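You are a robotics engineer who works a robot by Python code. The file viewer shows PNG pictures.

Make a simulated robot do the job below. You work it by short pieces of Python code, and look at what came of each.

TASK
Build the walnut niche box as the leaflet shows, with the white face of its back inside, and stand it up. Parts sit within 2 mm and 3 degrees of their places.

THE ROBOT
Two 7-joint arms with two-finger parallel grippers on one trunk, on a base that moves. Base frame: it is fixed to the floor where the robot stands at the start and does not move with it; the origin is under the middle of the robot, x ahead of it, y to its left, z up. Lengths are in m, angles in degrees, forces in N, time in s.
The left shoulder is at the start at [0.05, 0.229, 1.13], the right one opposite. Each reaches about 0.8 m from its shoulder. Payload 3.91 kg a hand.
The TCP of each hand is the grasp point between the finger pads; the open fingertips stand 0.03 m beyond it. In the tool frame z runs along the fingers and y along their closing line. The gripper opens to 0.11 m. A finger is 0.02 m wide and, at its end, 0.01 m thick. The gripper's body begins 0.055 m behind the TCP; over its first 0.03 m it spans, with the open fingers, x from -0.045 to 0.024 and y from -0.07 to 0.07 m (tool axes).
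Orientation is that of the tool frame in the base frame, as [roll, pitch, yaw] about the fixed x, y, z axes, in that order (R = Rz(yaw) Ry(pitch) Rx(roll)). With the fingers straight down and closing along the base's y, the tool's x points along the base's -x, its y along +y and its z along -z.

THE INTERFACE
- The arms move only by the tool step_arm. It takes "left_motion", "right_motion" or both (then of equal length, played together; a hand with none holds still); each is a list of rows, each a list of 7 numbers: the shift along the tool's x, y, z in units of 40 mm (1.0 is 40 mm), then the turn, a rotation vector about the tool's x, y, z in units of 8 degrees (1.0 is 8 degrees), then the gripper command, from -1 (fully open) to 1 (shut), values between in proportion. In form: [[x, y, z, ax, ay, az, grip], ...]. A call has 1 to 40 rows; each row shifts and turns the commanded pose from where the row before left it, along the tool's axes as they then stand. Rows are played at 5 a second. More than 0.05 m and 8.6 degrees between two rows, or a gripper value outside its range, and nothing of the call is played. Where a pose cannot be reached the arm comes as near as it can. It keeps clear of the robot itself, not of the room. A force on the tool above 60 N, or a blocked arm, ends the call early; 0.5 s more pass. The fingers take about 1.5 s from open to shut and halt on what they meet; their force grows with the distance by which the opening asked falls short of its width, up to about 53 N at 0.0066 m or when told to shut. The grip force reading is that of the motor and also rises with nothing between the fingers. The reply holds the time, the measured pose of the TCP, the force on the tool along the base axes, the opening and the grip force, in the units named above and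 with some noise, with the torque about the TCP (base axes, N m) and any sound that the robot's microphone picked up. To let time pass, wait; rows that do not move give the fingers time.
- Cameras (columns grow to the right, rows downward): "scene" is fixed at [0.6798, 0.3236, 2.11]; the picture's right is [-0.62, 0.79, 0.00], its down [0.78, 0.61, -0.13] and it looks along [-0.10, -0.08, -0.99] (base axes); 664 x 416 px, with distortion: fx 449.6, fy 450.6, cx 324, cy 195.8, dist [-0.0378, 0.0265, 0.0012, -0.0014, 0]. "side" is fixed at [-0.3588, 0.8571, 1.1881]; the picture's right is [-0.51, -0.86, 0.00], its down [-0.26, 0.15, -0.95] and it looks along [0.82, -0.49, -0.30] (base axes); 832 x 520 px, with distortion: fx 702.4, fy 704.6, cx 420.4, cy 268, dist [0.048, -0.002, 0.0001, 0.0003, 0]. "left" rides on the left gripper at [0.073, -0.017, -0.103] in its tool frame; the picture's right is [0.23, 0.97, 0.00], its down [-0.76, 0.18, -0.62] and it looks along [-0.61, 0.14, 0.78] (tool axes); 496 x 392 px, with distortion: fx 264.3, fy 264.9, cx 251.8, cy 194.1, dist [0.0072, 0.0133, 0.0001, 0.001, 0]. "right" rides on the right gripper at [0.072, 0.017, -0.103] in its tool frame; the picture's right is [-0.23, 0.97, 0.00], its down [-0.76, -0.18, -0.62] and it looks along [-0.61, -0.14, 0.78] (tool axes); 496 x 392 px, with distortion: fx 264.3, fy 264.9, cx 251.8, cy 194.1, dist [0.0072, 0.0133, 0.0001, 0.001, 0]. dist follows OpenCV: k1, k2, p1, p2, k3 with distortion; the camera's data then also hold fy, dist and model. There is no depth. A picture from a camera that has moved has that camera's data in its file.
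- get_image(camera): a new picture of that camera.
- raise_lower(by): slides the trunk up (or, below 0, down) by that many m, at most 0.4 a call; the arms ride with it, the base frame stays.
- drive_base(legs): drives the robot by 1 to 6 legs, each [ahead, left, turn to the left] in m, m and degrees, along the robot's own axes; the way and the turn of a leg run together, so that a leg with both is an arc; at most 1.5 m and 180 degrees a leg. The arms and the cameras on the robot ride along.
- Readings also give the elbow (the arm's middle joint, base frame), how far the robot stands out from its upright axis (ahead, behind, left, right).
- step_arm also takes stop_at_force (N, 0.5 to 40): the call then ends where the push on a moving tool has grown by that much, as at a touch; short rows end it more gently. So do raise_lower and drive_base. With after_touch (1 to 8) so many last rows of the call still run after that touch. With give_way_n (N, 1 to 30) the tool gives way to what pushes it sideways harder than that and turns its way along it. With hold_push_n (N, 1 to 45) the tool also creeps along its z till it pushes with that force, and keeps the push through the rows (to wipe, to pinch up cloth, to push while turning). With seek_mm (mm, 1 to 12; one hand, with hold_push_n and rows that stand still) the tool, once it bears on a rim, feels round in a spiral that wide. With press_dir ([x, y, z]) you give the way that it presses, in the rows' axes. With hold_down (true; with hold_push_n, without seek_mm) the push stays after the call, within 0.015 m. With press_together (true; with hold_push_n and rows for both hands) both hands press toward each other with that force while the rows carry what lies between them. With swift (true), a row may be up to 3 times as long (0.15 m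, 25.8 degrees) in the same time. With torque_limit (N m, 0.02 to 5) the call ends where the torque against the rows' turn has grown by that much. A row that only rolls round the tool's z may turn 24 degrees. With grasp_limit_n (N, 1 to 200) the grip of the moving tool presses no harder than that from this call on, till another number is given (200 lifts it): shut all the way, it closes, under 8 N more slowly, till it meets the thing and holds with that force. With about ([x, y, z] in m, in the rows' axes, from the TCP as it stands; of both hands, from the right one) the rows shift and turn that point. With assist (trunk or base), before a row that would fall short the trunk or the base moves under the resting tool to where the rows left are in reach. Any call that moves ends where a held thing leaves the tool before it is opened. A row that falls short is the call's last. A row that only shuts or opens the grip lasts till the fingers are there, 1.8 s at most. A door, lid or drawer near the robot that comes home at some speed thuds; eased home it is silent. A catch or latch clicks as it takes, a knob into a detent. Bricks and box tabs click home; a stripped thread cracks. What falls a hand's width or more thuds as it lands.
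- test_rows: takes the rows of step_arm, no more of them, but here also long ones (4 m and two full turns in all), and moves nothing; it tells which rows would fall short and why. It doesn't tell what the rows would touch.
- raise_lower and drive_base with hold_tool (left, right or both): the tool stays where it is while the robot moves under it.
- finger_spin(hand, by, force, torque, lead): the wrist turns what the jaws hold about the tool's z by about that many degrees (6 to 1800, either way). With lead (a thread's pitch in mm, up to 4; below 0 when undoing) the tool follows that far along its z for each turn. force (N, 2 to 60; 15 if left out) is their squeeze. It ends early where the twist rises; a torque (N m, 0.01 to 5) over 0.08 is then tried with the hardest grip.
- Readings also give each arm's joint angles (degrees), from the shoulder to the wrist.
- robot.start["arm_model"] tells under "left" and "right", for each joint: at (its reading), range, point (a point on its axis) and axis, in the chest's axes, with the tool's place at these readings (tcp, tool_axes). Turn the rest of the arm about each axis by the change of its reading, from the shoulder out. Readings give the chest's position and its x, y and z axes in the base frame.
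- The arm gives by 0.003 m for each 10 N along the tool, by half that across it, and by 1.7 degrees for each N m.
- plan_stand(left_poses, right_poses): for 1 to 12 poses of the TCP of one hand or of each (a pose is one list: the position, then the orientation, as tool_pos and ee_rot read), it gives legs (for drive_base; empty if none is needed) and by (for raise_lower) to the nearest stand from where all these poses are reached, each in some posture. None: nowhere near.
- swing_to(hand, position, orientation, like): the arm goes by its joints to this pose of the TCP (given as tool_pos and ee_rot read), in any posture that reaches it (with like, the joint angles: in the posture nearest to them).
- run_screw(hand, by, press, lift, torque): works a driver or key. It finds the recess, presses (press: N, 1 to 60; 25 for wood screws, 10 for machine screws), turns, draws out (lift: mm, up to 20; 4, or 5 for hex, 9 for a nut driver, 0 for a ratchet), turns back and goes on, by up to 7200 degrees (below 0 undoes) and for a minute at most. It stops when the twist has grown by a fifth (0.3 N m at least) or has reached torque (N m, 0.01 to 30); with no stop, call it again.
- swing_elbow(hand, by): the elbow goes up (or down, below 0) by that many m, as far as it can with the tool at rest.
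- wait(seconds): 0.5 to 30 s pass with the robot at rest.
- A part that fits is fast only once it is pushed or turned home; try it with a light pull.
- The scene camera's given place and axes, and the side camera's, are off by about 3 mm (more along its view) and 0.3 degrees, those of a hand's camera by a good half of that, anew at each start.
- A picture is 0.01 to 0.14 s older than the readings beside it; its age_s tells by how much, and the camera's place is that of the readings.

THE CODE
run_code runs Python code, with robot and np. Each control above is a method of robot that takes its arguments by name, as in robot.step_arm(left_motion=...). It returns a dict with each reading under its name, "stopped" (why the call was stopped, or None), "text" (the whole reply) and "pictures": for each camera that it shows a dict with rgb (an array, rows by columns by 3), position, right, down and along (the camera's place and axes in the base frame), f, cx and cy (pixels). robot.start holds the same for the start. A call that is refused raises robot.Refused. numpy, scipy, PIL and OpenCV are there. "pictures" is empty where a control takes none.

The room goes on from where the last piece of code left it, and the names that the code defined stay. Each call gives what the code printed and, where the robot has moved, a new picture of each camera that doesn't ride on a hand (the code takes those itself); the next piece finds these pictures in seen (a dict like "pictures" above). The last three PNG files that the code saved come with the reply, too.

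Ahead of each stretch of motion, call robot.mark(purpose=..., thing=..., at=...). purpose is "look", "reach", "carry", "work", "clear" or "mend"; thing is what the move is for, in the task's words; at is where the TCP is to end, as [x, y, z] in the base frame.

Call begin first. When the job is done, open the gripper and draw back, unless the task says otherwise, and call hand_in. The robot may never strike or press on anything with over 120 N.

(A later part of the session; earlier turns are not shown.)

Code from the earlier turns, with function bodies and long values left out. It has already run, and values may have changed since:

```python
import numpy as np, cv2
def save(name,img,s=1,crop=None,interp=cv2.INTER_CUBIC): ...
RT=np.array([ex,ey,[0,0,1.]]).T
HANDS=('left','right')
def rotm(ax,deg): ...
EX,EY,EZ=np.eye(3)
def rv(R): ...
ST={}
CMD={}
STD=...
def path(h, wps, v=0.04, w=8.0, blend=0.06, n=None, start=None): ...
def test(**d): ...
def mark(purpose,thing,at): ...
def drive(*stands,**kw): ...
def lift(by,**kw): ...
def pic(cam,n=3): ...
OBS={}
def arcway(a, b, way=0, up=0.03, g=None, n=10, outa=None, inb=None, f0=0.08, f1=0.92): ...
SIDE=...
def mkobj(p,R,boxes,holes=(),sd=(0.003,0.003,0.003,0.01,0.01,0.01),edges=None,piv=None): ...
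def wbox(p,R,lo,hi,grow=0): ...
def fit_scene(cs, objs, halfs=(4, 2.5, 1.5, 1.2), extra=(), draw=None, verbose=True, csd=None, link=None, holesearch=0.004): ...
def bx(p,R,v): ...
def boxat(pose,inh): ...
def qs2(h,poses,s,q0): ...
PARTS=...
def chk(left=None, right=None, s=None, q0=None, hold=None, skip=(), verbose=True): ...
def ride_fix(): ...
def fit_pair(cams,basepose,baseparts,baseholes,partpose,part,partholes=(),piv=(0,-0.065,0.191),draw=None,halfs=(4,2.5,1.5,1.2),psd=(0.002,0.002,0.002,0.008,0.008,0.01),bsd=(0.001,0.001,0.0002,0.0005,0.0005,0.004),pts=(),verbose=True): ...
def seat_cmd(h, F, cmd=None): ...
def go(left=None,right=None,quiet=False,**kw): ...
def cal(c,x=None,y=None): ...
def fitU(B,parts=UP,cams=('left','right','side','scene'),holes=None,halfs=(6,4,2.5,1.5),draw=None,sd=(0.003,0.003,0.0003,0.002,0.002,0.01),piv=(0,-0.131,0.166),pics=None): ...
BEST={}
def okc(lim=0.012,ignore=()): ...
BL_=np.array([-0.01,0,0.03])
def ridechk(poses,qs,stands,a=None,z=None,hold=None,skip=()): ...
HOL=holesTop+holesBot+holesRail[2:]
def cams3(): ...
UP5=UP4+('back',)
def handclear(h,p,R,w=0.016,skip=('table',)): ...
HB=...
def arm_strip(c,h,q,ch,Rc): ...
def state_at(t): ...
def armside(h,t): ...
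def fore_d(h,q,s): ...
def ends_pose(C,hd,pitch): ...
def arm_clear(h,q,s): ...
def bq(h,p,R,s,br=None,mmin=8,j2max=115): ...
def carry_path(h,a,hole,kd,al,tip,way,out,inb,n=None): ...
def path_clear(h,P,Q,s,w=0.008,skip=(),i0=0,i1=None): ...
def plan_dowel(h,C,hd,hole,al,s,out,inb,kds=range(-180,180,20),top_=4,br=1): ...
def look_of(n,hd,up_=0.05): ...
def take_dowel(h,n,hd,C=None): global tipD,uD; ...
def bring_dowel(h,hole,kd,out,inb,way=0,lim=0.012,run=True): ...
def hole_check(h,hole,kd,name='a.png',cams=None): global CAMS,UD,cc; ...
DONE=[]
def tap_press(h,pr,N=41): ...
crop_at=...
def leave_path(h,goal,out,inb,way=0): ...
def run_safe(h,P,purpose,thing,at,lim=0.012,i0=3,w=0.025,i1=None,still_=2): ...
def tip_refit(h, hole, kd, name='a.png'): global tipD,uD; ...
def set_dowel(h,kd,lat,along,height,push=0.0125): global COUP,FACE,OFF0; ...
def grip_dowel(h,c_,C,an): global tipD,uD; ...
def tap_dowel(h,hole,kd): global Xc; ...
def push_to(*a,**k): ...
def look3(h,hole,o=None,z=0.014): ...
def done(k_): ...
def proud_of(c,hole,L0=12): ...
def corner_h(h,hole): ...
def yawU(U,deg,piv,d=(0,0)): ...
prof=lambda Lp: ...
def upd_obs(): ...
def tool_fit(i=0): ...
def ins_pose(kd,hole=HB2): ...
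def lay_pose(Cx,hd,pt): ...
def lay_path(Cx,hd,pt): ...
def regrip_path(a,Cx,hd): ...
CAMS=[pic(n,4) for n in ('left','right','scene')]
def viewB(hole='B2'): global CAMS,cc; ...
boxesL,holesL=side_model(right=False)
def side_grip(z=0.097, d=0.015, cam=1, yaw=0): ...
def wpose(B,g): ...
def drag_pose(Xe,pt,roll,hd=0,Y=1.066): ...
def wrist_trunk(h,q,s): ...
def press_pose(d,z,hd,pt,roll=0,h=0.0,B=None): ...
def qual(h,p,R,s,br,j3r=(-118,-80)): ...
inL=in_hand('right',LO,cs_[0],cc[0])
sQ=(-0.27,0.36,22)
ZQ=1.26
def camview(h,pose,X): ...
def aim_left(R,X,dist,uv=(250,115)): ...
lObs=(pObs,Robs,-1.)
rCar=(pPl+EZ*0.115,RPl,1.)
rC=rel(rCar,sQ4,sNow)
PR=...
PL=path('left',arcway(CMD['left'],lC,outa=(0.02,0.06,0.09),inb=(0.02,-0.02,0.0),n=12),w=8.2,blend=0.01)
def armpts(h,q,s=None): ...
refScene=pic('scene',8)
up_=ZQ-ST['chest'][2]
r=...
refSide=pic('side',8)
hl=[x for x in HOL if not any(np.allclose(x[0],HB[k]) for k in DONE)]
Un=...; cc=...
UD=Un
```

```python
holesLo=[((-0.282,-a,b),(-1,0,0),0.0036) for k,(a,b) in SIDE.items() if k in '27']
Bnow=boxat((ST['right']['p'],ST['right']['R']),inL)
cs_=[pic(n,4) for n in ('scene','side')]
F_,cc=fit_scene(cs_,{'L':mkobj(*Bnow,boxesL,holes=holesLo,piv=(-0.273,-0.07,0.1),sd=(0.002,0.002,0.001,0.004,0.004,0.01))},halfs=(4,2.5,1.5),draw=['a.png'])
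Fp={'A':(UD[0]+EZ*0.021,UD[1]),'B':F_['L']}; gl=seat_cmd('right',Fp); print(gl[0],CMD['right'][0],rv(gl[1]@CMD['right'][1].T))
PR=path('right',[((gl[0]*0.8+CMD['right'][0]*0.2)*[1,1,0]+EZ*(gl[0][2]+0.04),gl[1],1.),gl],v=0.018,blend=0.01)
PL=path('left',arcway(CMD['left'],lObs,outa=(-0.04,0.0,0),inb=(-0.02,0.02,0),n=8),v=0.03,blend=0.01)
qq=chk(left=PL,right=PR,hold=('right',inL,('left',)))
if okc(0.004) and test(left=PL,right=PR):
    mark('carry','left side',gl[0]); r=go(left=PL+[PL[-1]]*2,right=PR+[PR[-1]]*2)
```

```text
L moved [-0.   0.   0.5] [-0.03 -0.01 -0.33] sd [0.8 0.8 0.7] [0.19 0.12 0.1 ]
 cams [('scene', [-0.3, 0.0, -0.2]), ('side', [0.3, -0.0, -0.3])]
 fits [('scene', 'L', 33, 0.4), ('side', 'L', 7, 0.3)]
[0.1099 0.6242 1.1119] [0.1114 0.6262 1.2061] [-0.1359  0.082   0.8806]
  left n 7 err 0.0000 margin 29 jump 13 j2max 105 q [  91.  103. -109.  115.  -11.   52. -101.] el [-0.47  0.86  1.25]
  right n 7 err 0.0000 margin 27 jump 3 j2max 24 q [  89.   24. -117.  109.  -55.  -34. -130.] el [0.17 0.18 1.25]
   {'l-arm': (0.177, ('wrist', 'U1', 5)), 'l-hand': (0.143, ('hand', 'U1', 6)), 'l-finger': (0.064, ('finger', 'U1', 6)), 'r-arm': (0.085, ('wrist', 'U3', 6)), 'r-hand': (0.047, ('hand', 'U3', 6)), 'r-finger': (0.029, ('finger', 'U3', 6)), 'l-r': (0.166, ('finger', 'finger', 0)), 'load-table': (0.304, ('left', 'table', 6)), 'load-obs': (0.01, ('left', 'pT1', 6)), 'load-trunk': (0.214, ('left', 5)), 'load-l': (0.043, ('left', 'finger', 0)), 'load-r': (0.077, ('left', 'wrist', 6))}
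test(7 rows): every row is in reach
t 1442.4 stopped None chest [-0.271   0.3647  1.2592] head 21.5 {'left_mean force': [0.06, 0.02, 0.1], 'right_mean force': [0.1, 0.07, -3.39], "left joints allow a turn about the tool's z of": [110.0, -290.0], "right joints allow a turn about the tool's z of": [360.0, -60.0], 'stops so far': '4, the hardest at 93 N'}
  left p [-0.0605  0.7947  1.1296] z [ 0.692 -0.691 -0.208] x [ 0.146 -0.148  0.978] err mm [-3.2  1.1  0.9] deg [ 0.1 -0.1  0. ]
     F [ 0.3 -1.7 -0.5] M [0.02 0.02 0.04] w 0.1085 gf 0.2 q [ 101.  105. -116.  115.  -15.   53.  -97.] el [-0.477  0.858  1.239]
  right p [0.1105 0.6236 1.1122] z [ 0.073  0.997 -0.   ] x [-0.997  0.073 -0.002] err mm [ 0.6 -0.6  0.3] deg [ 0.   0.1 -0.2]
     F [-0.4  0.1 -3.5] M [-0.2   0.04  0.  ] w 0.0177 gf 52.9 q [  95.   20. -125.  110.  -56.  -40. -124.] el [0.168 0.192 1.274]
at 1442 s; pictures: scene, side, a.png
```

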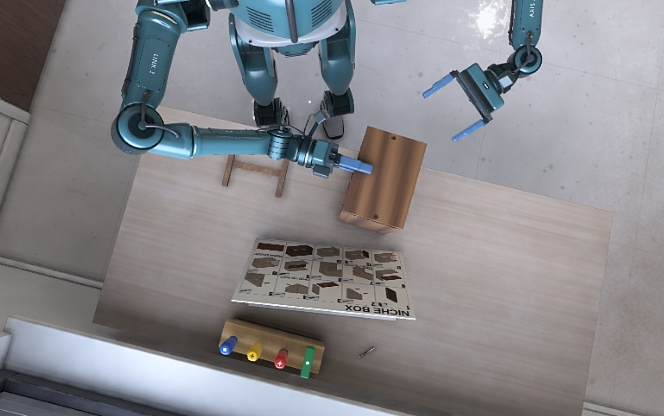

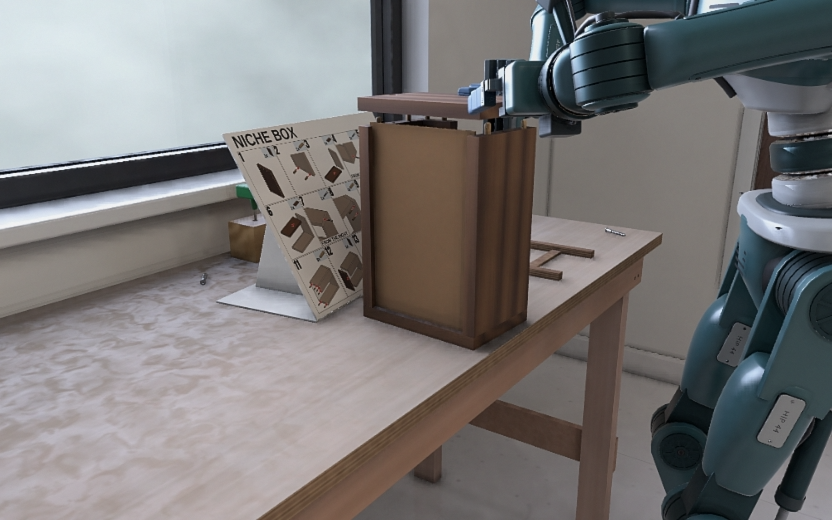

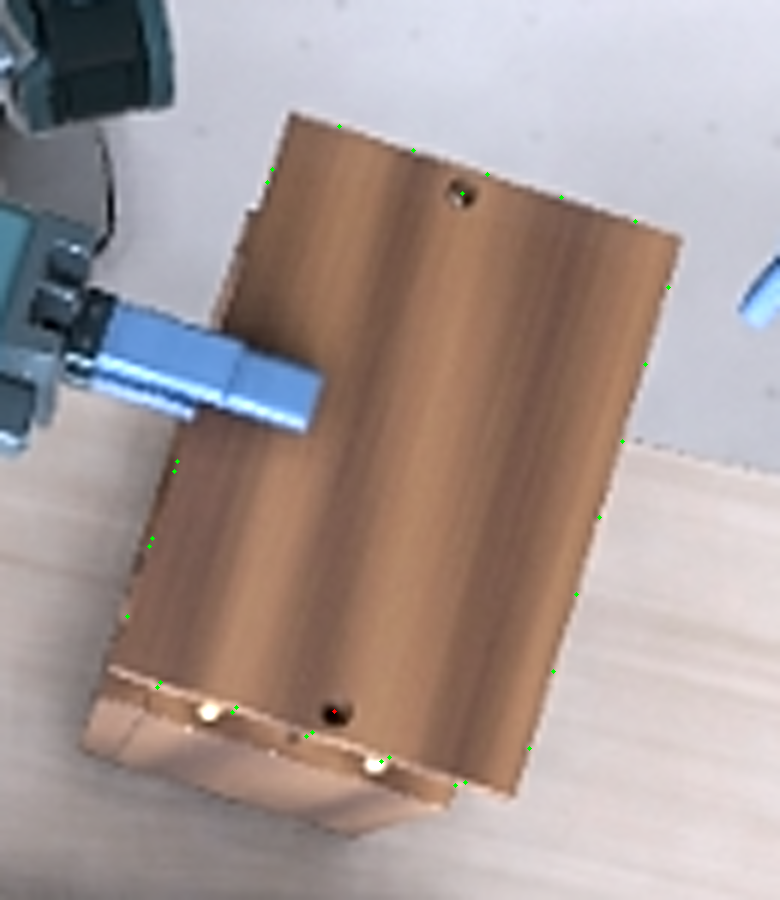

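```python
DP=[HB[k] for k in ('B1','B2','T1','R1')]
def pairfit(guess,draw=('a.png','b.png','c.png'),n=6,psd=(0.002,0.002,0.002,0.006,0.006,0.01),cams=('left','right','side','scene'),halfs=(4,2.5,1.5,1.2)):
    global FP,cc,CAMS
    CAMS=[pic(k,n) for k in cams]
    FP,cc=fit_pair(CAMS,UD,UP5,[],guess,'left',partholes=holesLo,piv=(-0.264,-0.07,0.1),draw=draw,pts=DP,psd=psd,halfs=halfs); return FP
pairfit((UD[0]+EZ*0.021,UD[1]));
```

```text
A moved [ 0.  -0.4 -0. ] [-0.02  0.01 -0.03] sd [0.4 0.4 0.2] [0.02 0.02 0.04]
B moved [ 0.4 -0.3 -0.5] [-0.28  0.11  0.31] sd [0.4 0.4 0.2] [0.05 0.05 0.06]
 relative sd [0.15 0.14 0.09]
 cams [('left', [-0.3, 0.2, 0.3]), ('right', [0.6, 0.4, 0.8]), ('side', [0.1, 0.1, -0.3]), ('scene', [-0.7, -0.5, -0.9])]
 fits [('left', 'A', 70, 0.3), ('left', 'B', 49, 0.4), ('right', 'A', 13, 0.4), ('right', 'B', 35, 0.2), ('side', 'A', 128, 0.4), ('side', 'B', 24, 0.3), ('scene', 'A', 29, 0.8), ('scene', 'B', 33, 0.9)]
offsets in the box frame, mm [[-20.5, -0.5, 0.2], [-20.9, -0.5, 0.7], [-20.3, 0.6, 0.2], [-20.7, 0.5, 0.8]] turn [-0.34  0.07 -0.26]
at 1442 s; pictures: a.png, b.png, c.png
```

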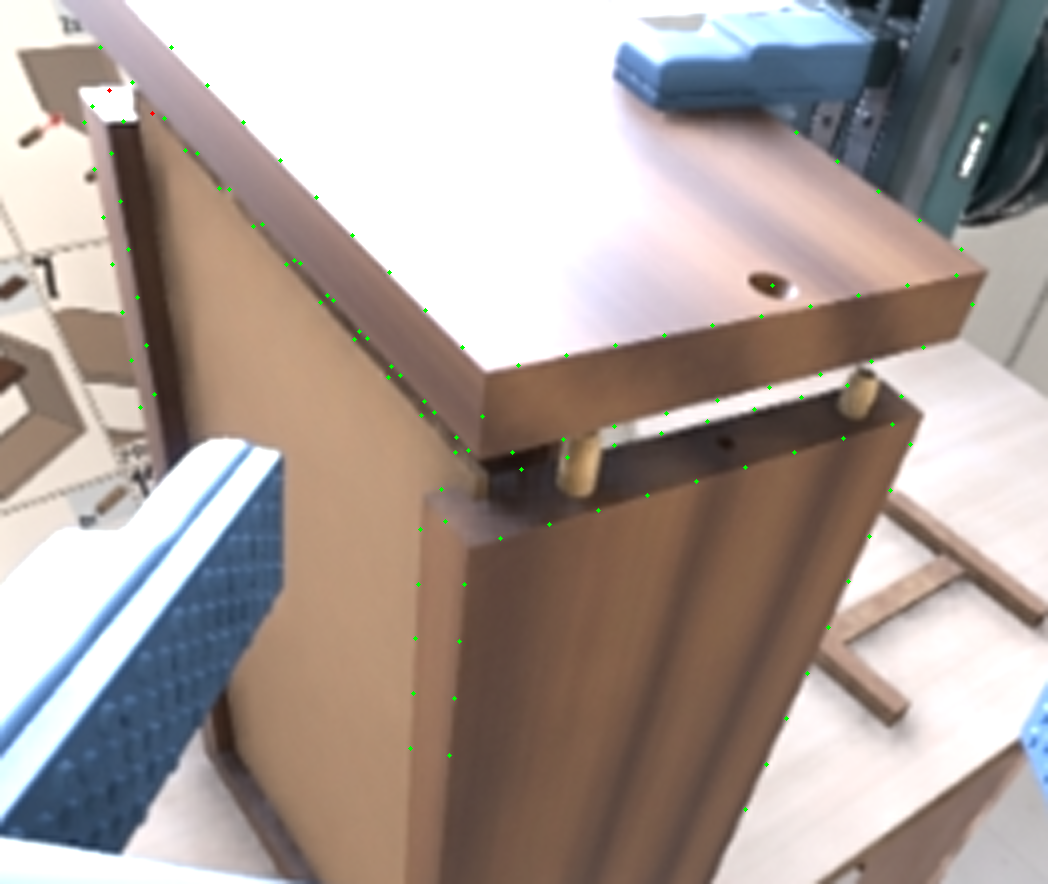

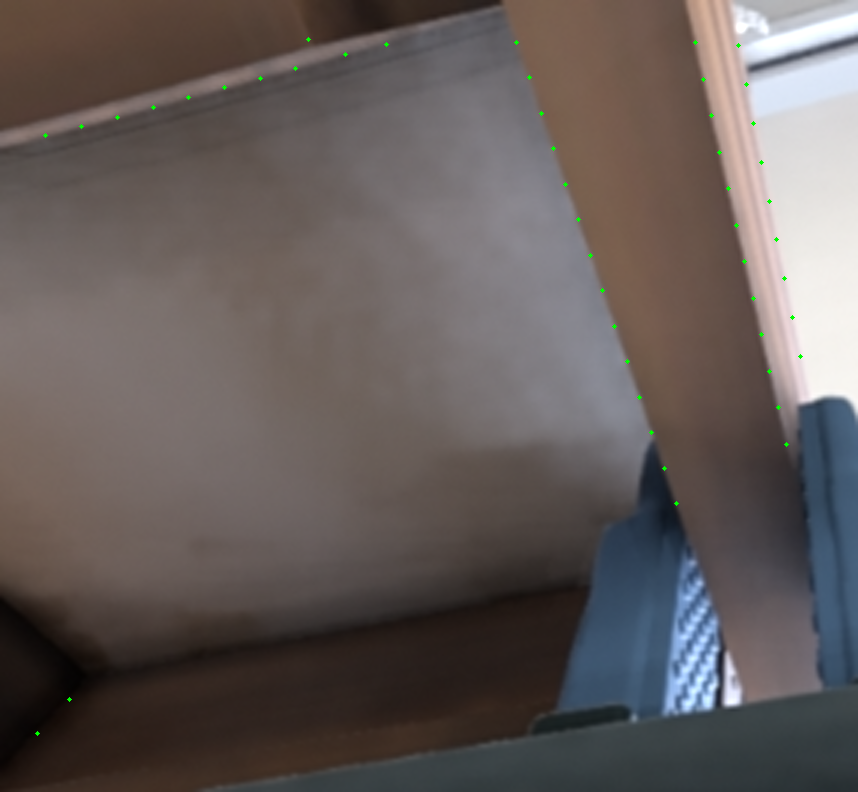

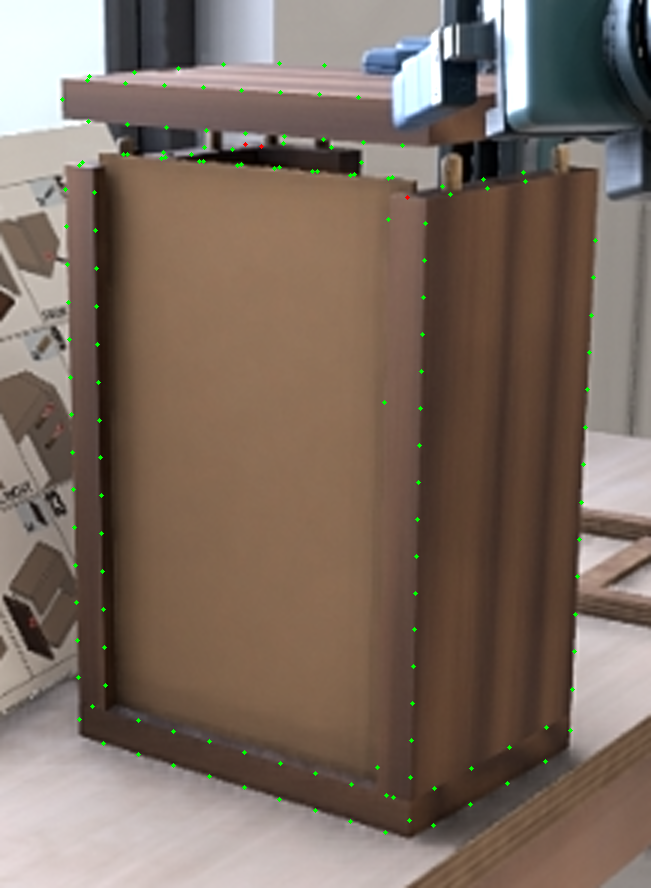

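```python
UD=FP['A']; SE=seat_cmd('right',FP); print(SE[0],CMD['right'][0])
mark('work','left side',SE[0])
P=[(SE[0]+EZ*g_,SE[1],1.) for g_ in (0.0185,0.016,0.014,0.012,0.010,0.008,0.006,0.006,0.006)]
r=go(right=P); print(np.array(r['right_mean force'])@RT)
pairfit((UD[0]+EZ*0.009,UD[1]),draw=('a.png',None,'c.png'),psd=(0.002,0.002,0.002,0.012,0.012,0.01));
```

```text
[0.1091 0.6242 1.0911] [0.1099 0.6242 1.1119]
t 1444.3 stopped None chest [-0.2712  0.3644  1.2592] head 21.5 {'left_mean force': [-0.29, 0.39, -0.08], 'right_mean force': [0.36, -0.5, 3.09], "right joints allow a turn about the tool's z of": [360.0, -60.0], 'stops so far': '4, the hardest at 93 N'}
  right p [0.1089 0.6228 1.1001] z [0.078 0.997 0.016] x [-0.997  0.078 -0.002] err mm [-0.2 -1.4  3. ] deg [ 0.7  0.1 -0.1]
     F [0.6 0.2 3. ] M [0.05 0.21 0.14] w 0.0177 gf 53.0 q [  93.   20. -125.  108.  -58.  -42. -124.] el [0.17  0.197 1.266]
[ 0.1163 -0.605   3.09  ]
A moved [-0.  -0.4 -0. ] [-0.02  0.01 -0.03] sd [0.4 0.4 0.2] [0.03 0.02 0.04]
B moved [-0.5 -0.2  1.1] [ 0.64  0.01 -0.17] sd [0.4 0.4 0.2] [0.05 0.05 0.06]
 relative sd [0.16 0.18 0.11]
 cams [('left', [-0.2, 0.2, 0.2]), ('right', [0.7, 0.6, 1.1]), ('side', [0.3, -0.4, -0.2]), ('scene', [-1.0, -0.3, -1.5])]
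 fits [('left', 'A', 44, 0.3), ('left', 'B', 51, 0.4), ('right', 'A', 15, 0.1), ('right', 'B', 35, 0.2), ('side', 'A', 121, 0.4), ('side', 'B', 27, 0.4), ('scene', 'A', 29, 0.6), ('scene', 'B', 31, 1.0)]
offsets in the box frame, mm [[-10.7, 0.3, -0.4], [-9.7, 0.3, -0.6], [-10.5, -0.1, -0.4], [-9.4, -0.1, -0.6]] turn [0.13 0.05 0.66]
at 1444 s; pictures: scene, side, a.png, c.png
```

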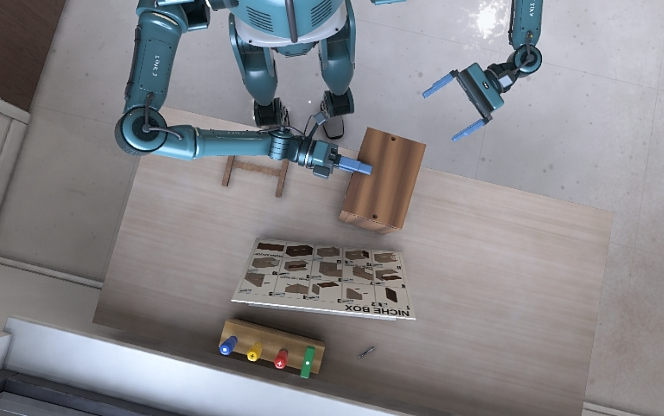

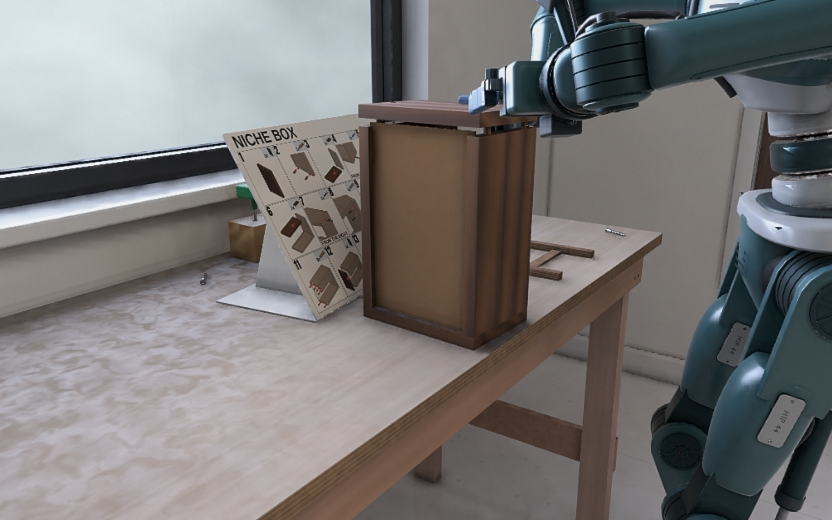

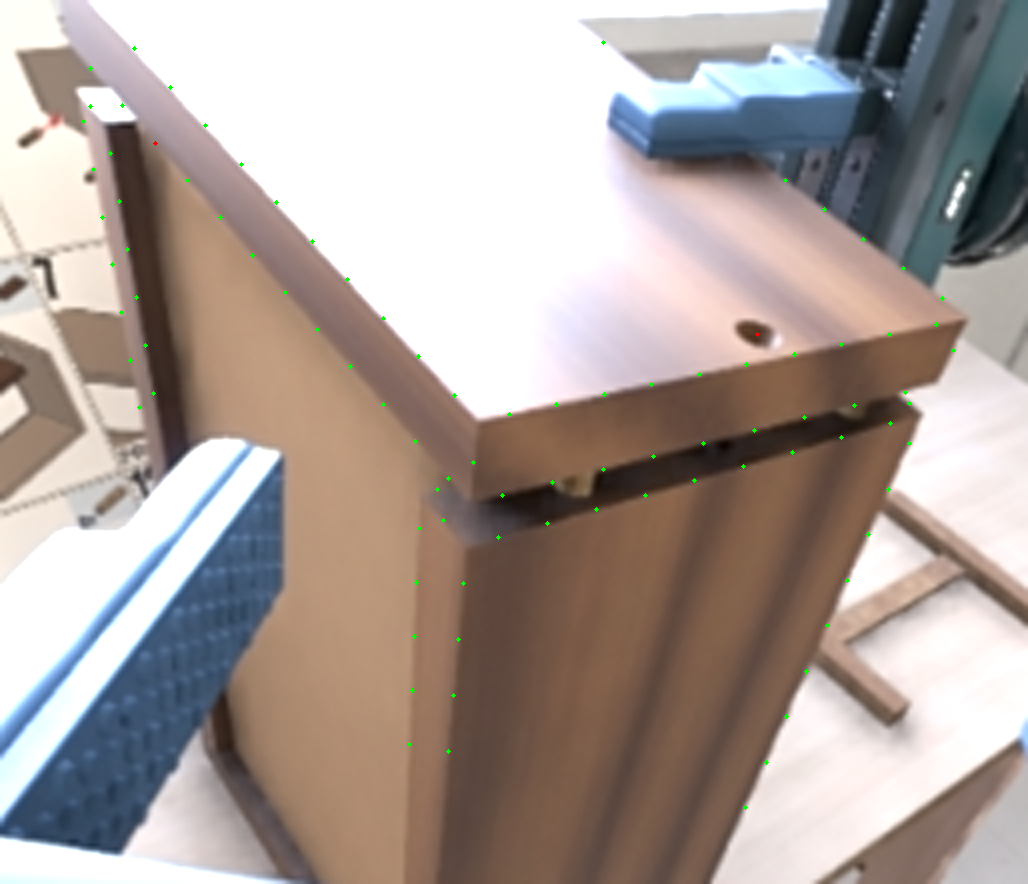

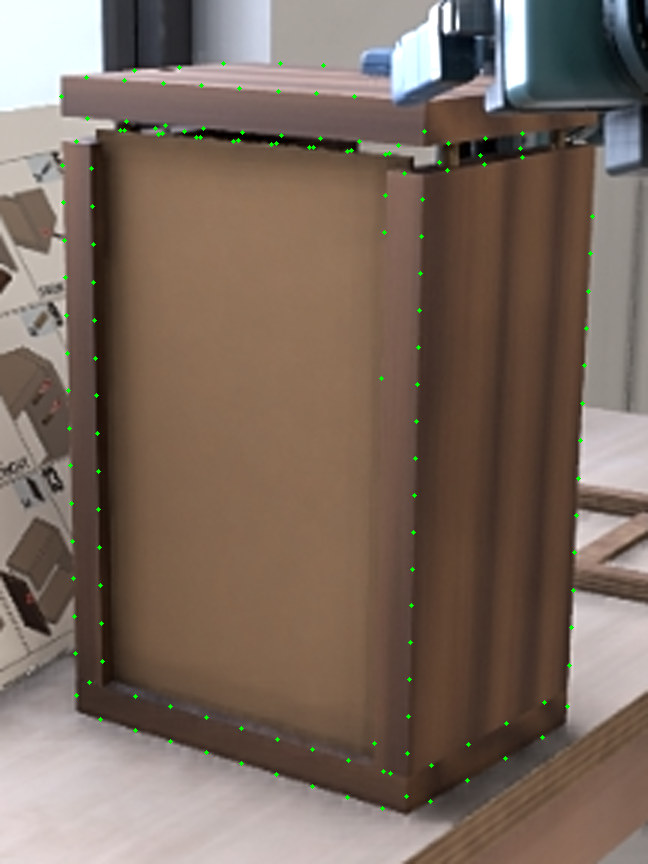

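```python
Bs=FP['B']; OBS['brd']=wbox(*Bs,*PARTS['left'])
pp=press_pose(0.045,0.135,-45,60,0,h=0.004,B=Bs); lP=(pp[0],pp[1],1.)
PL=path('left',arcway(CMD['left'],lP,outa=(0.02,-0.01,0.07),inb=(-0.01,0.01,0.05),n=10),v=0.036,blend=0.01)
r=qs2('left',PL,None,ST['left']['q']); print(len(PL),r['m'],r['m6'],r['q'].round(0),path_clear('left',PL,r['Q'],None,w=0.11,i1=4),path_clear('left',PL,r['Q'],None,w=0.03,i0=4,i1=-2))
print([round(p_[2],2) for p_ in PL])
axF=UD[1][:,2]  # along the box's height
def rpress(g_,deg): Q=rotm(axF,-deg); return (SE[0]+EZ*g_,Q@SE[1],1.)
print(rpress(0,1)[1][:,2])
n=len(PL); PR=[rpress(0.006-0.006*min(1,(i+1)/5),1.3*min(1,(i+1)/5)) for i in range(n)]
chk(left=PL,right=PR,verbose=False); print(BEST['l-r'])
if test(left=PL,right=PR) and BEST['l-r'][0]>0.02:
    mark('work','left side',lP[0]-EZ*0.012); r=go(left=PL+[PL[-1]]*2,right=PR+[PR[-1]]*2); print(np.array(r['right_mean force'])@RT)
    pairfit((UD[0]+EZ*0.008,UD[1]),draw=('a.png',None,'c.png'),psd=(0.001,0.001,0.002,0.012,0.012,0.003));
```

```text
9 26 48 [ 98.  51. -92.  97. -73.  66. -23.] (0.047, 'brd', 3) (0.031, 'brd', 6)
[np.float64(-0.78), np.float64(-0.39), np.float64(-0.03), np.float64(0.3), np.float64(0.62), np.float64(0.9), np.float64(1.0), np.float64(1.0), np.float64(1.0)]
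[ 0.0756  0.9971 -0.0132]
(0.055, ('finger', 'finger', 8))
test(9 rows): every row is in reach
t 1447.5 stopped None chest [-0.2714  0.3634  1.2613] head 21.5 {'left_mean force': [0.02, -0.07, -0.18], 'right_mean force': [0.65, -1.39, 11.91], "left joints allow a turn about the tool's z of": [150.0, -220.0], "right joints allow a turn about the tool's z of": [360.0, -60.0], 'stops so far': '4, the hardest at 93 N'}
  left p [0.1512 0.7121 1.147 ] z [ 0.355 -0.356 -0.864] x [ 0.608 -0.614  0.503] err mm [0.5 0.5 1.8] deg [-0.1 -0.2 -0.2]
     F [ 0.2  0.  -0.2] M [0.03 0.04 0.04] w 0.0001 gf 40.6 q [ 108.   50. -106.   96.  -66.   59.  -26.] el [-0.2    0.883  1.326]
  right p [0.109  0.6237 1.098 ] z [0.074 0.997 0.007] x [-0.997  0.074 -0.002] err mm [-0.1 -0.5  6.9] deg [1.5 0.1 0.1]
     F [-0.1 -1.1 11.3] M [0.3  0.16 0.04] w 0.0177 gf 53.1 q [  93.   20. -125.  108.  -58.  -42. -124.] el [0.168 0.195 1.264]
[ 0.0051 -1.5345 11.91  ]
A moved [ 0.4 -0.3 -0.1] [-0.01  0.01  0.03] sd [0.4 0.5 0.2] [0.03 0.02 0.06]
B moved [-0.1  0.2  0.7] [-0.05 -0.   -0.11] sd [0.4 0.5 0.2] [0.06 0.05 0.06]
 relative sd [0.26 0.32 0.12]
 cams [('left', [-0.1, 0.2, 1.4]), ('right', [-0.0, -0.4, 1.1]), ('side', [0.3, 0.0, -0.4]), ('scene', [-0.5, 0.3, -0.6])]
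 fits [('left', 'B', 40, 0.2), ('right', 'A', 13, 0.5), ('right', 'B', 22, 0.5), ('side', 'A', 122, 0.4), ('side', 'B', 36, 0.8), ('scene', 'A', 28, 0.6), ('scene', 'B', 23, 1.6)]
offsets in the box frame, mm [[-8.8, 0.7, -0.5], [-8.9, 0.7, -0.7], [-8.9, 0.2, -0.5], [-8.9, 0.2, -0.8]] turn [ 0.14 -0.02 -0.04]
at 1448 s; pictures: scene, side, a.png, c.png
```

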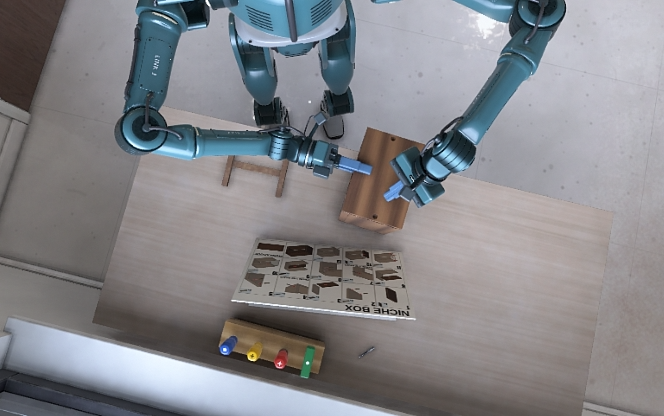

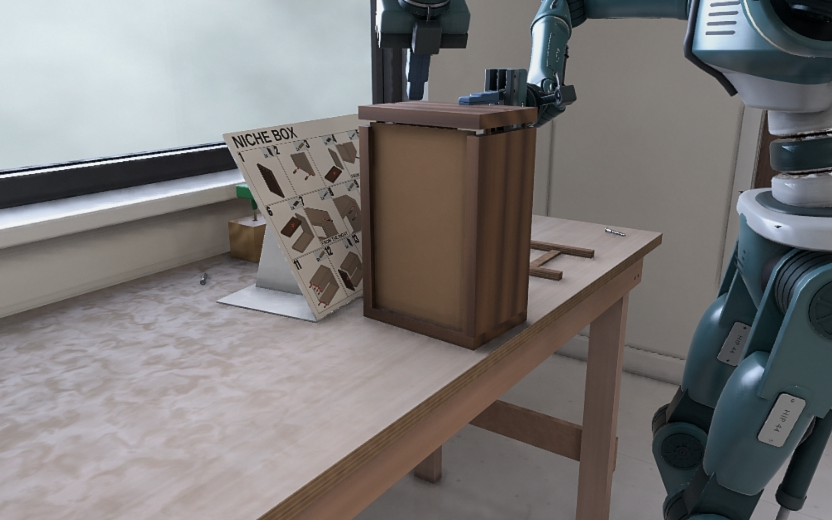

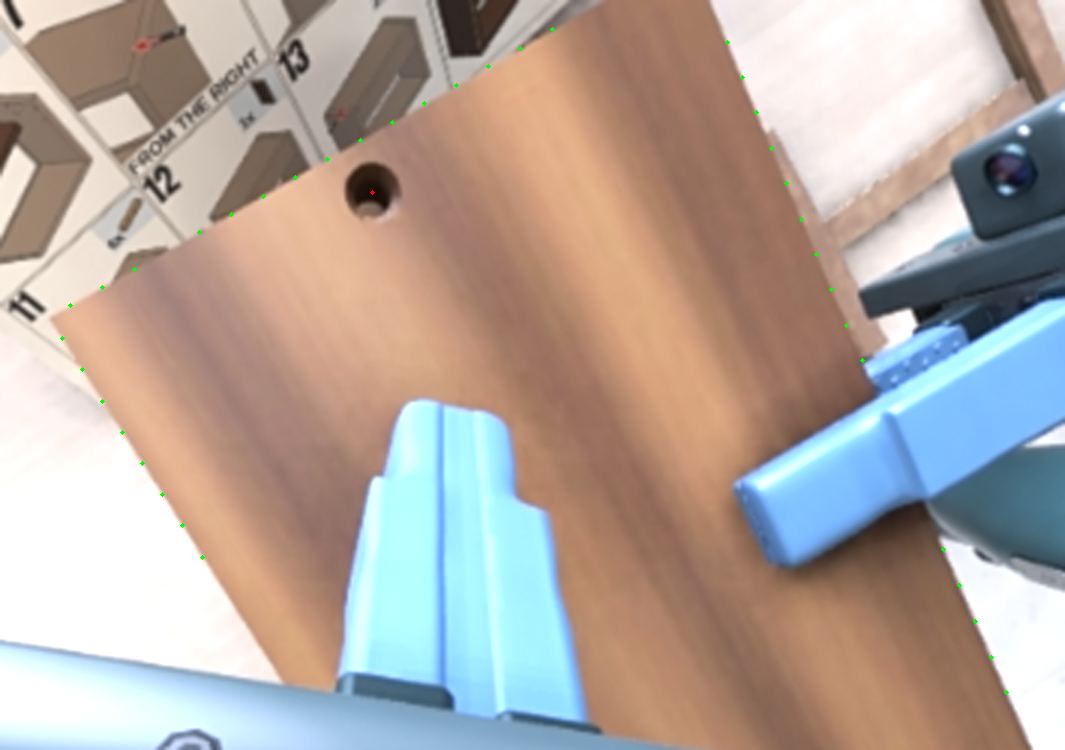

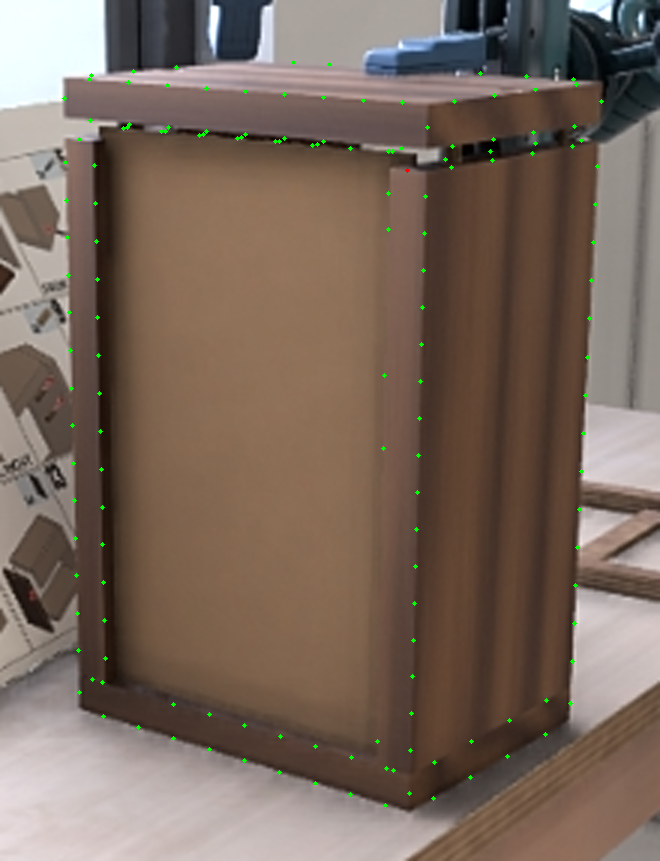

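```python
def press_both(dl,gr,deg,n=6,xl=(0,0,0),xr=(0,0,0)):
    global GR,DG,XR
    c0=CMD['left']; fs=np.linspace(0,1,n+1)[1:]
    PL=[(c0[0]+f_*(np.array(xl)-EZ*dl),c0[1],1.) for f_ in fs]; PR=[]
    for f_ in fs:
        p_=rpress(GR+(gr-GR)*f_,DG+(deg-DG)*f_); PR.append((p_[0]+XR+f_*np.array(xr),p_[1],1.))
    GR,DG,XR=gr,deg,XR+np.array(xr)
    r=go(left=PL+[PL[-1]]*2,right=PR+[PR[-1]]*2,quiet=True); Fs={}
    for h in HANDS:
        Fs[h]=np.array(r.get(h+'_mean force',r[h+'_force']))@RT
        print(h,'F',Fs[h].round(1),'p',ST[h]['p'],'err',((ST[h]['p']-CMD[h][0])*1e3).round(1),'rot',rv(ST[h]['R']@CMD[h][1].T).round(1),'M',ST[h]['M'].round(2),'w',ST[h]['w'])
    print(r['stopped'],{k:v for k,v in r.items() if k not in STD and 'mean' not in k and 'allow' not in k}); return Fs
GR,DG,XR=0.0,1.3,np.zeros(3)
Fs=press_both(0.024,-0.009,2.3,n=7)
pairfit((UD[0]+EZ*0.006,UD[1]),draw=(None,None,'c.png'),psd=(0.001,0.001,0.002,0.012,0.012,0.003));
```

```text
left F [-2.2  2.9 24.2] p [0.1505 0.7104 1.136 ] err [-0.2 -1.2 14.8] rot [-0.  -1.4 -0. ] M [-0.04 -0.02 -0.06] w 0.0001
right F [ 4.1 -0.2 22.8] p [0.1094 0.6237 1.0967] err [ 0.3 -0.6 14.6] rot [ 1.9 -0.2 -0. ] M [0.29 0.41 0.28] w 0.0177
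None {'stops so far': '4, the hardest at 93 N'}
A moved [-0.9 -0.1 -0. ] [-0.    0.02  0.02] sd [0.4 0.5 0.2] [0.03 0.02 0.06]
B moved [ 0.2 -1.7 -0.1] [-0.52  0.05 -0.04] sd [0.4 0.4 0.2] [0.06 0.05 0.06]
 relative sd [0.28 0.35 0.14]
 cams [('left', [0.4, -1.5, 0.6]), ('right', [0.1, 3.5, 0.2]), ('side', [-0.7, -0.1, -0.5]), ('scene', [0.6, -1.3, 0.6])]
 fits [('left', 'B', 40, 0.2), ('right', 'A', 13, 0.1), ('right', 'B', 37, 0.5), ('side', 'A', 107, 0.3), ('side', 'B', 35, 0.7), ('scene', 'A', 21, 1.4), ('scene', 'B', 25, 1.1)]
offsets in the box frame, mm [[-5.6, -1.4, 1.2], [-6.4, -1.3, 1.1], [-5.6, -1.6, 1.2], [-6.5, -1.5, 1.1]] turn [ 0.06 -0.01 -0.51]
at 1449 s; pictures: scene, side, c.png
```

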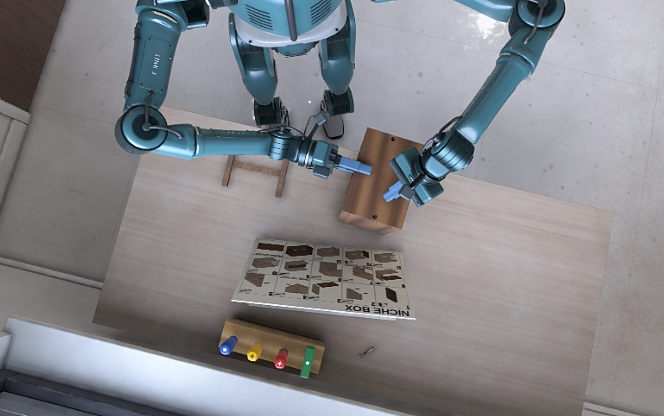

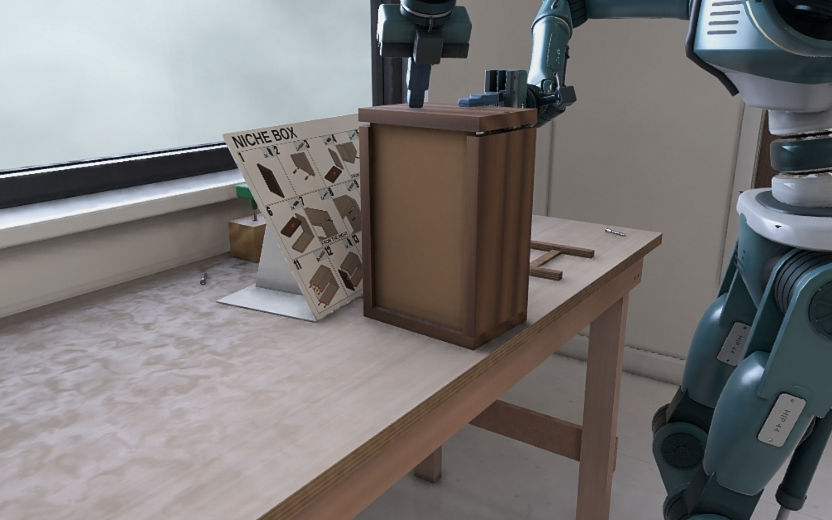

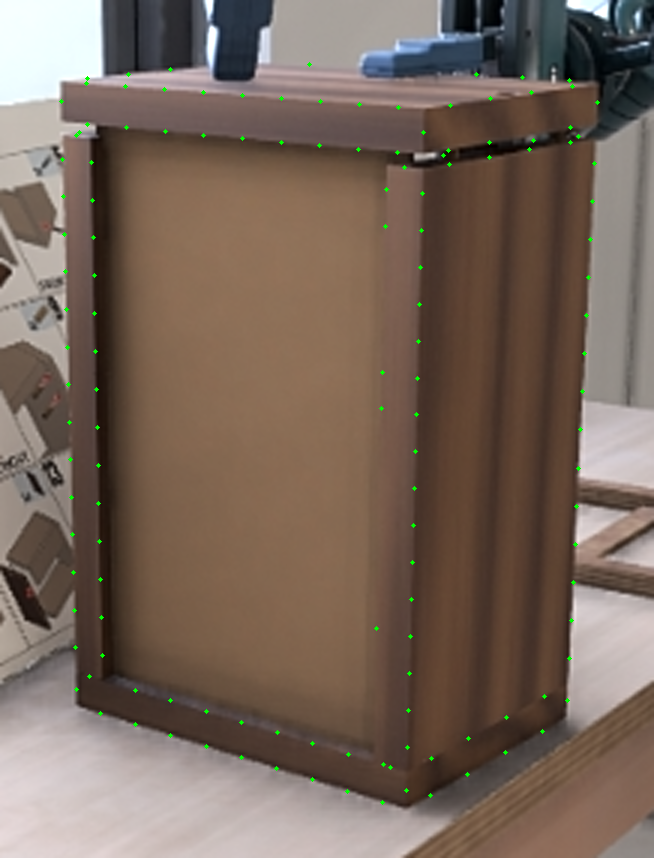

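```python
Fs=press_both(0.0095,-0.019,3.0,n=5,xl=(-0.001,0.0012,0),xr=(0.0015,0,0))
def gapview():
    c=cal(pic('side',6)); save('a.png',crop_at(c,bx(*UD,(-0.264,-0.04,0.08)),100,1400)[480:900])
gapview()
pairfit((UD[0]+EZ*0.004,UD[1]),draw=(None,None),cams=('side','scene'),psd=(0.0002,0.0002,0.002,0.012,0.012,0.001),halfs=(3,2,1.5));
```

```text
left F [ 0.3  0.7 33.2] p [0.1505 0.7115 1.1352] err [ 0.8 -1.3 23.5] rot [-0.4 -2.3 -0. ] M [-0.16 -0.17  0.03] w 0.0001
right F [ 0.8 -0.2 38.1] p [0.1081 0.623  1.0949] err [-2.5 -1.2 22.8] rot [ 2.9 -0.1 -0. ] M [0.2  0.59 0.2 ] w 0.0177
None {'stops so far': '4, the hardest at 93 N'}
A moved [-0.9  0.6 -0. ] [-0.    0.   -0.01] sd [0.3 0.3 0.2] [0.03 0.02 0.06]
B moved [ 0. -0. -0.] [ 0.06 -0.11 -0.02] sd [0.2 0.2 0.2] [0.09 0.06 0.05]
 relative sd [0.25 0.3  0.15]
 cams [('side', [-0.6, 0.5, -0.3]), ('scene', [0.9, 0.2, 0.5])]
 fits [('side', 'A', 110, 0.3), ('side', 'B', 37, 0.4), ('scene', 'A', 28, 1.1), ('scene', 'B', 26, 1.5)]
offsets in the box frame, mm [[-3.9, -0.5, 1.0], [-3.8, -0.5, 1.0], [-4.2, -0.6, 1.0], [-4.1, -0.6, 1.0]] turn [ 0.01 -0.11  0.08]
at 1451 s; pictures: scene, side, a.png
```

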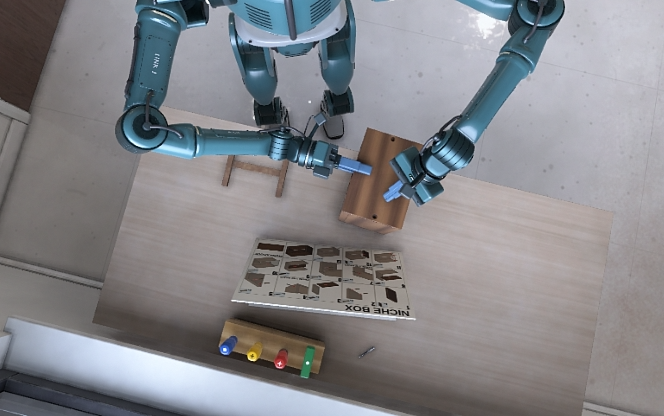

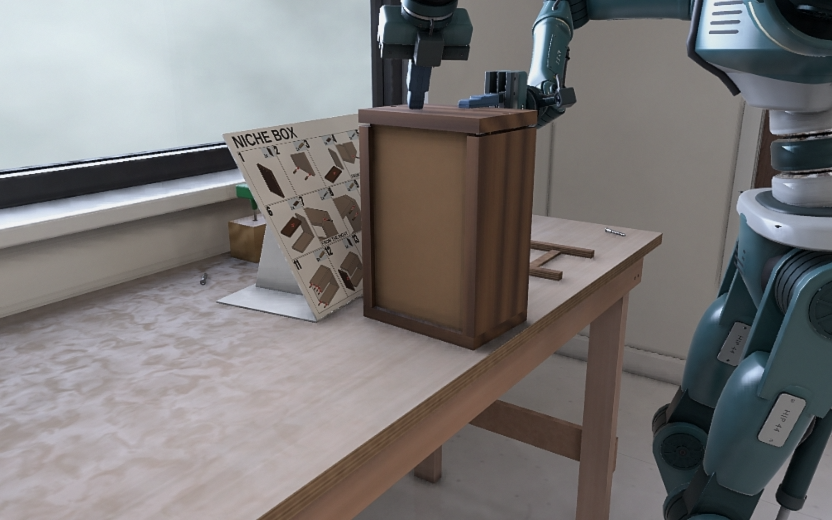

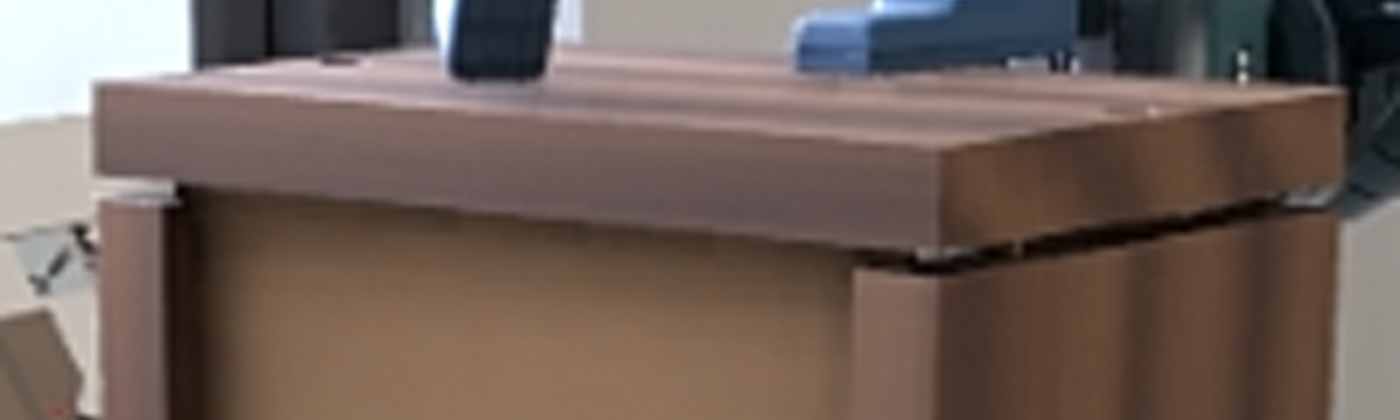

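```python
Bs=(UD[0]+EZ*0.004,UD[1]); OBS['brd']=wbox(*Bs,*PARTS['left'])
c0=CMD['left']; pp=press_pose(0.047,0.02,-45,60,0,h=0.0,B=Bs); Xb=pp[0]-EZ*0.0015; RLp=c0[1]
top_=lP[0]*[1,1,0]+EZ*(Xb[2]+0.008)
PL=[(c0[0]+(top_-c0[0])*f_,RLp,1.) for f_ in (0.3,0.65)]+path('left',[(top_+(Xb-top_)*[0.08,0.08,0],RLp,1.),(Xb+EZ*0.012+(top_-Xb)*[0.08,0.08,0],RLp,1.),(Xb+EZ*0.001,RLp,1.)],start=(c0[0]+(top_-c0[0])*0.65,RLp,1.),v=0.03,blend=0.01)
PL+=[(Xb-EZ*d_+np.array([-0.001,0.001,0])*d_/0.02,RLp,1.) for d_ in (0.003,0.008,0.013,0.018,0.023,0.027,0.027,0.027)]
print([round((p_[0]+RLp@BL_)[2]-bx(*Bs,(-0.282,0,0))[2],3) for p_ in PL])
axY=UD[1][:,1]; sgn=np.sign((rotm(axY,1)@(-UD[1][:,2]))[2])
def rpress2(g_,deg,ro): p_=rpress(g_,deg); return (p_[0]+XR,rotm(axY,-sgn*ro)@p_[1],1.)
n=len(PL); PR=[rpress2(-0.019+0.005*min(1,(i+1)/3),3.0-0.5*min(1,(i+1)/3),0.6*np.clip((i-(n-9))/6,0,1)) for i in range(n)]
r=qs2('left',PL,None,ST['left']['q']); chk(left=PL,right=PR,verbose=False); print(n,r['m'],r['q'].round(0),BEST['l-r'])
if test(left=PL,right=PR) and BEST['l-r'][0]>0.02:
    mark('work','left side',Xb-EZ*0.004); r=go(left=PL,right=PR); print([(np.array(r[h+'_mean force'])@RT).round(1) for h in HANDS]); gapview()
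```

```text
[np.float64(-0.014), np.float64(-0.004), np.float64(0.005), np.float64(0.008), np.float64(0.009), np.float64(0.01), np.float64(0.008), np.float64(-0.0), np.float64(-0.004), np.float64(-0.009), np.float64(-0.014), np.float64(-0.019), np.float64(-0.024), np.float64(-0.028), np.float64(-0.028), np.float64(-0.028)]
16 24 [ 90.  72. -89. 120. -79.  63. -21.] (0.051, ('finger', 'finger', 3))
test(16 rows): every row is in reach
t 1454.2 stopped None chest [-0.2762  0.3597  1.2626] head 21.5 {'left_mean force': [-3.75, -2.97, 49.65], 'right_mean force': [0.06, 4.4, 24.16], "left joints allow a turn about the tool's z of": [150.0, -200.0], "right joints allow a turn about the tool's z of": [360.0, -60.0], 'stops so far': '4, the hardest at 93 N'}
  left p [0.0327 0.7182 1.1331] z [ 0.389 -0.36  -0.848] x [ 0.589 -0.61   0.53 ] err mm [-2.2 -2.  26.8] deg [-0.4 -2.4 -0.1]
     F [-4.5 -0.4 49.3] M [-0.31 -0.11 -0.05] w 0.0001 gf 40.7 q [ 110.   72. -107.  121.  -73.   58.  -23.] el [-0.317  0.904  1.295]
  right p [0.1095 0.6231 1.0954] z [ 0.075  0.997 -0.002] x [-0.997  0.074 -0.016] err mm [-1.1 -1.2 18.3] deg [ 2.1 -0.2  0.1]
     F [ 1.8  3.2 25.1] M [0.19 0.34 0.09] w 0.0177 gf 53.2 q [  92.   19. -125.  107.  -58.  -41. -124.] el [0.168 0.198 1.26 ]
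[array([-4.7, -1.1, 49.6]), array([ 1.9,  4. , 24.2])]
at 1454 s; pictures: scene, side, a.png
```

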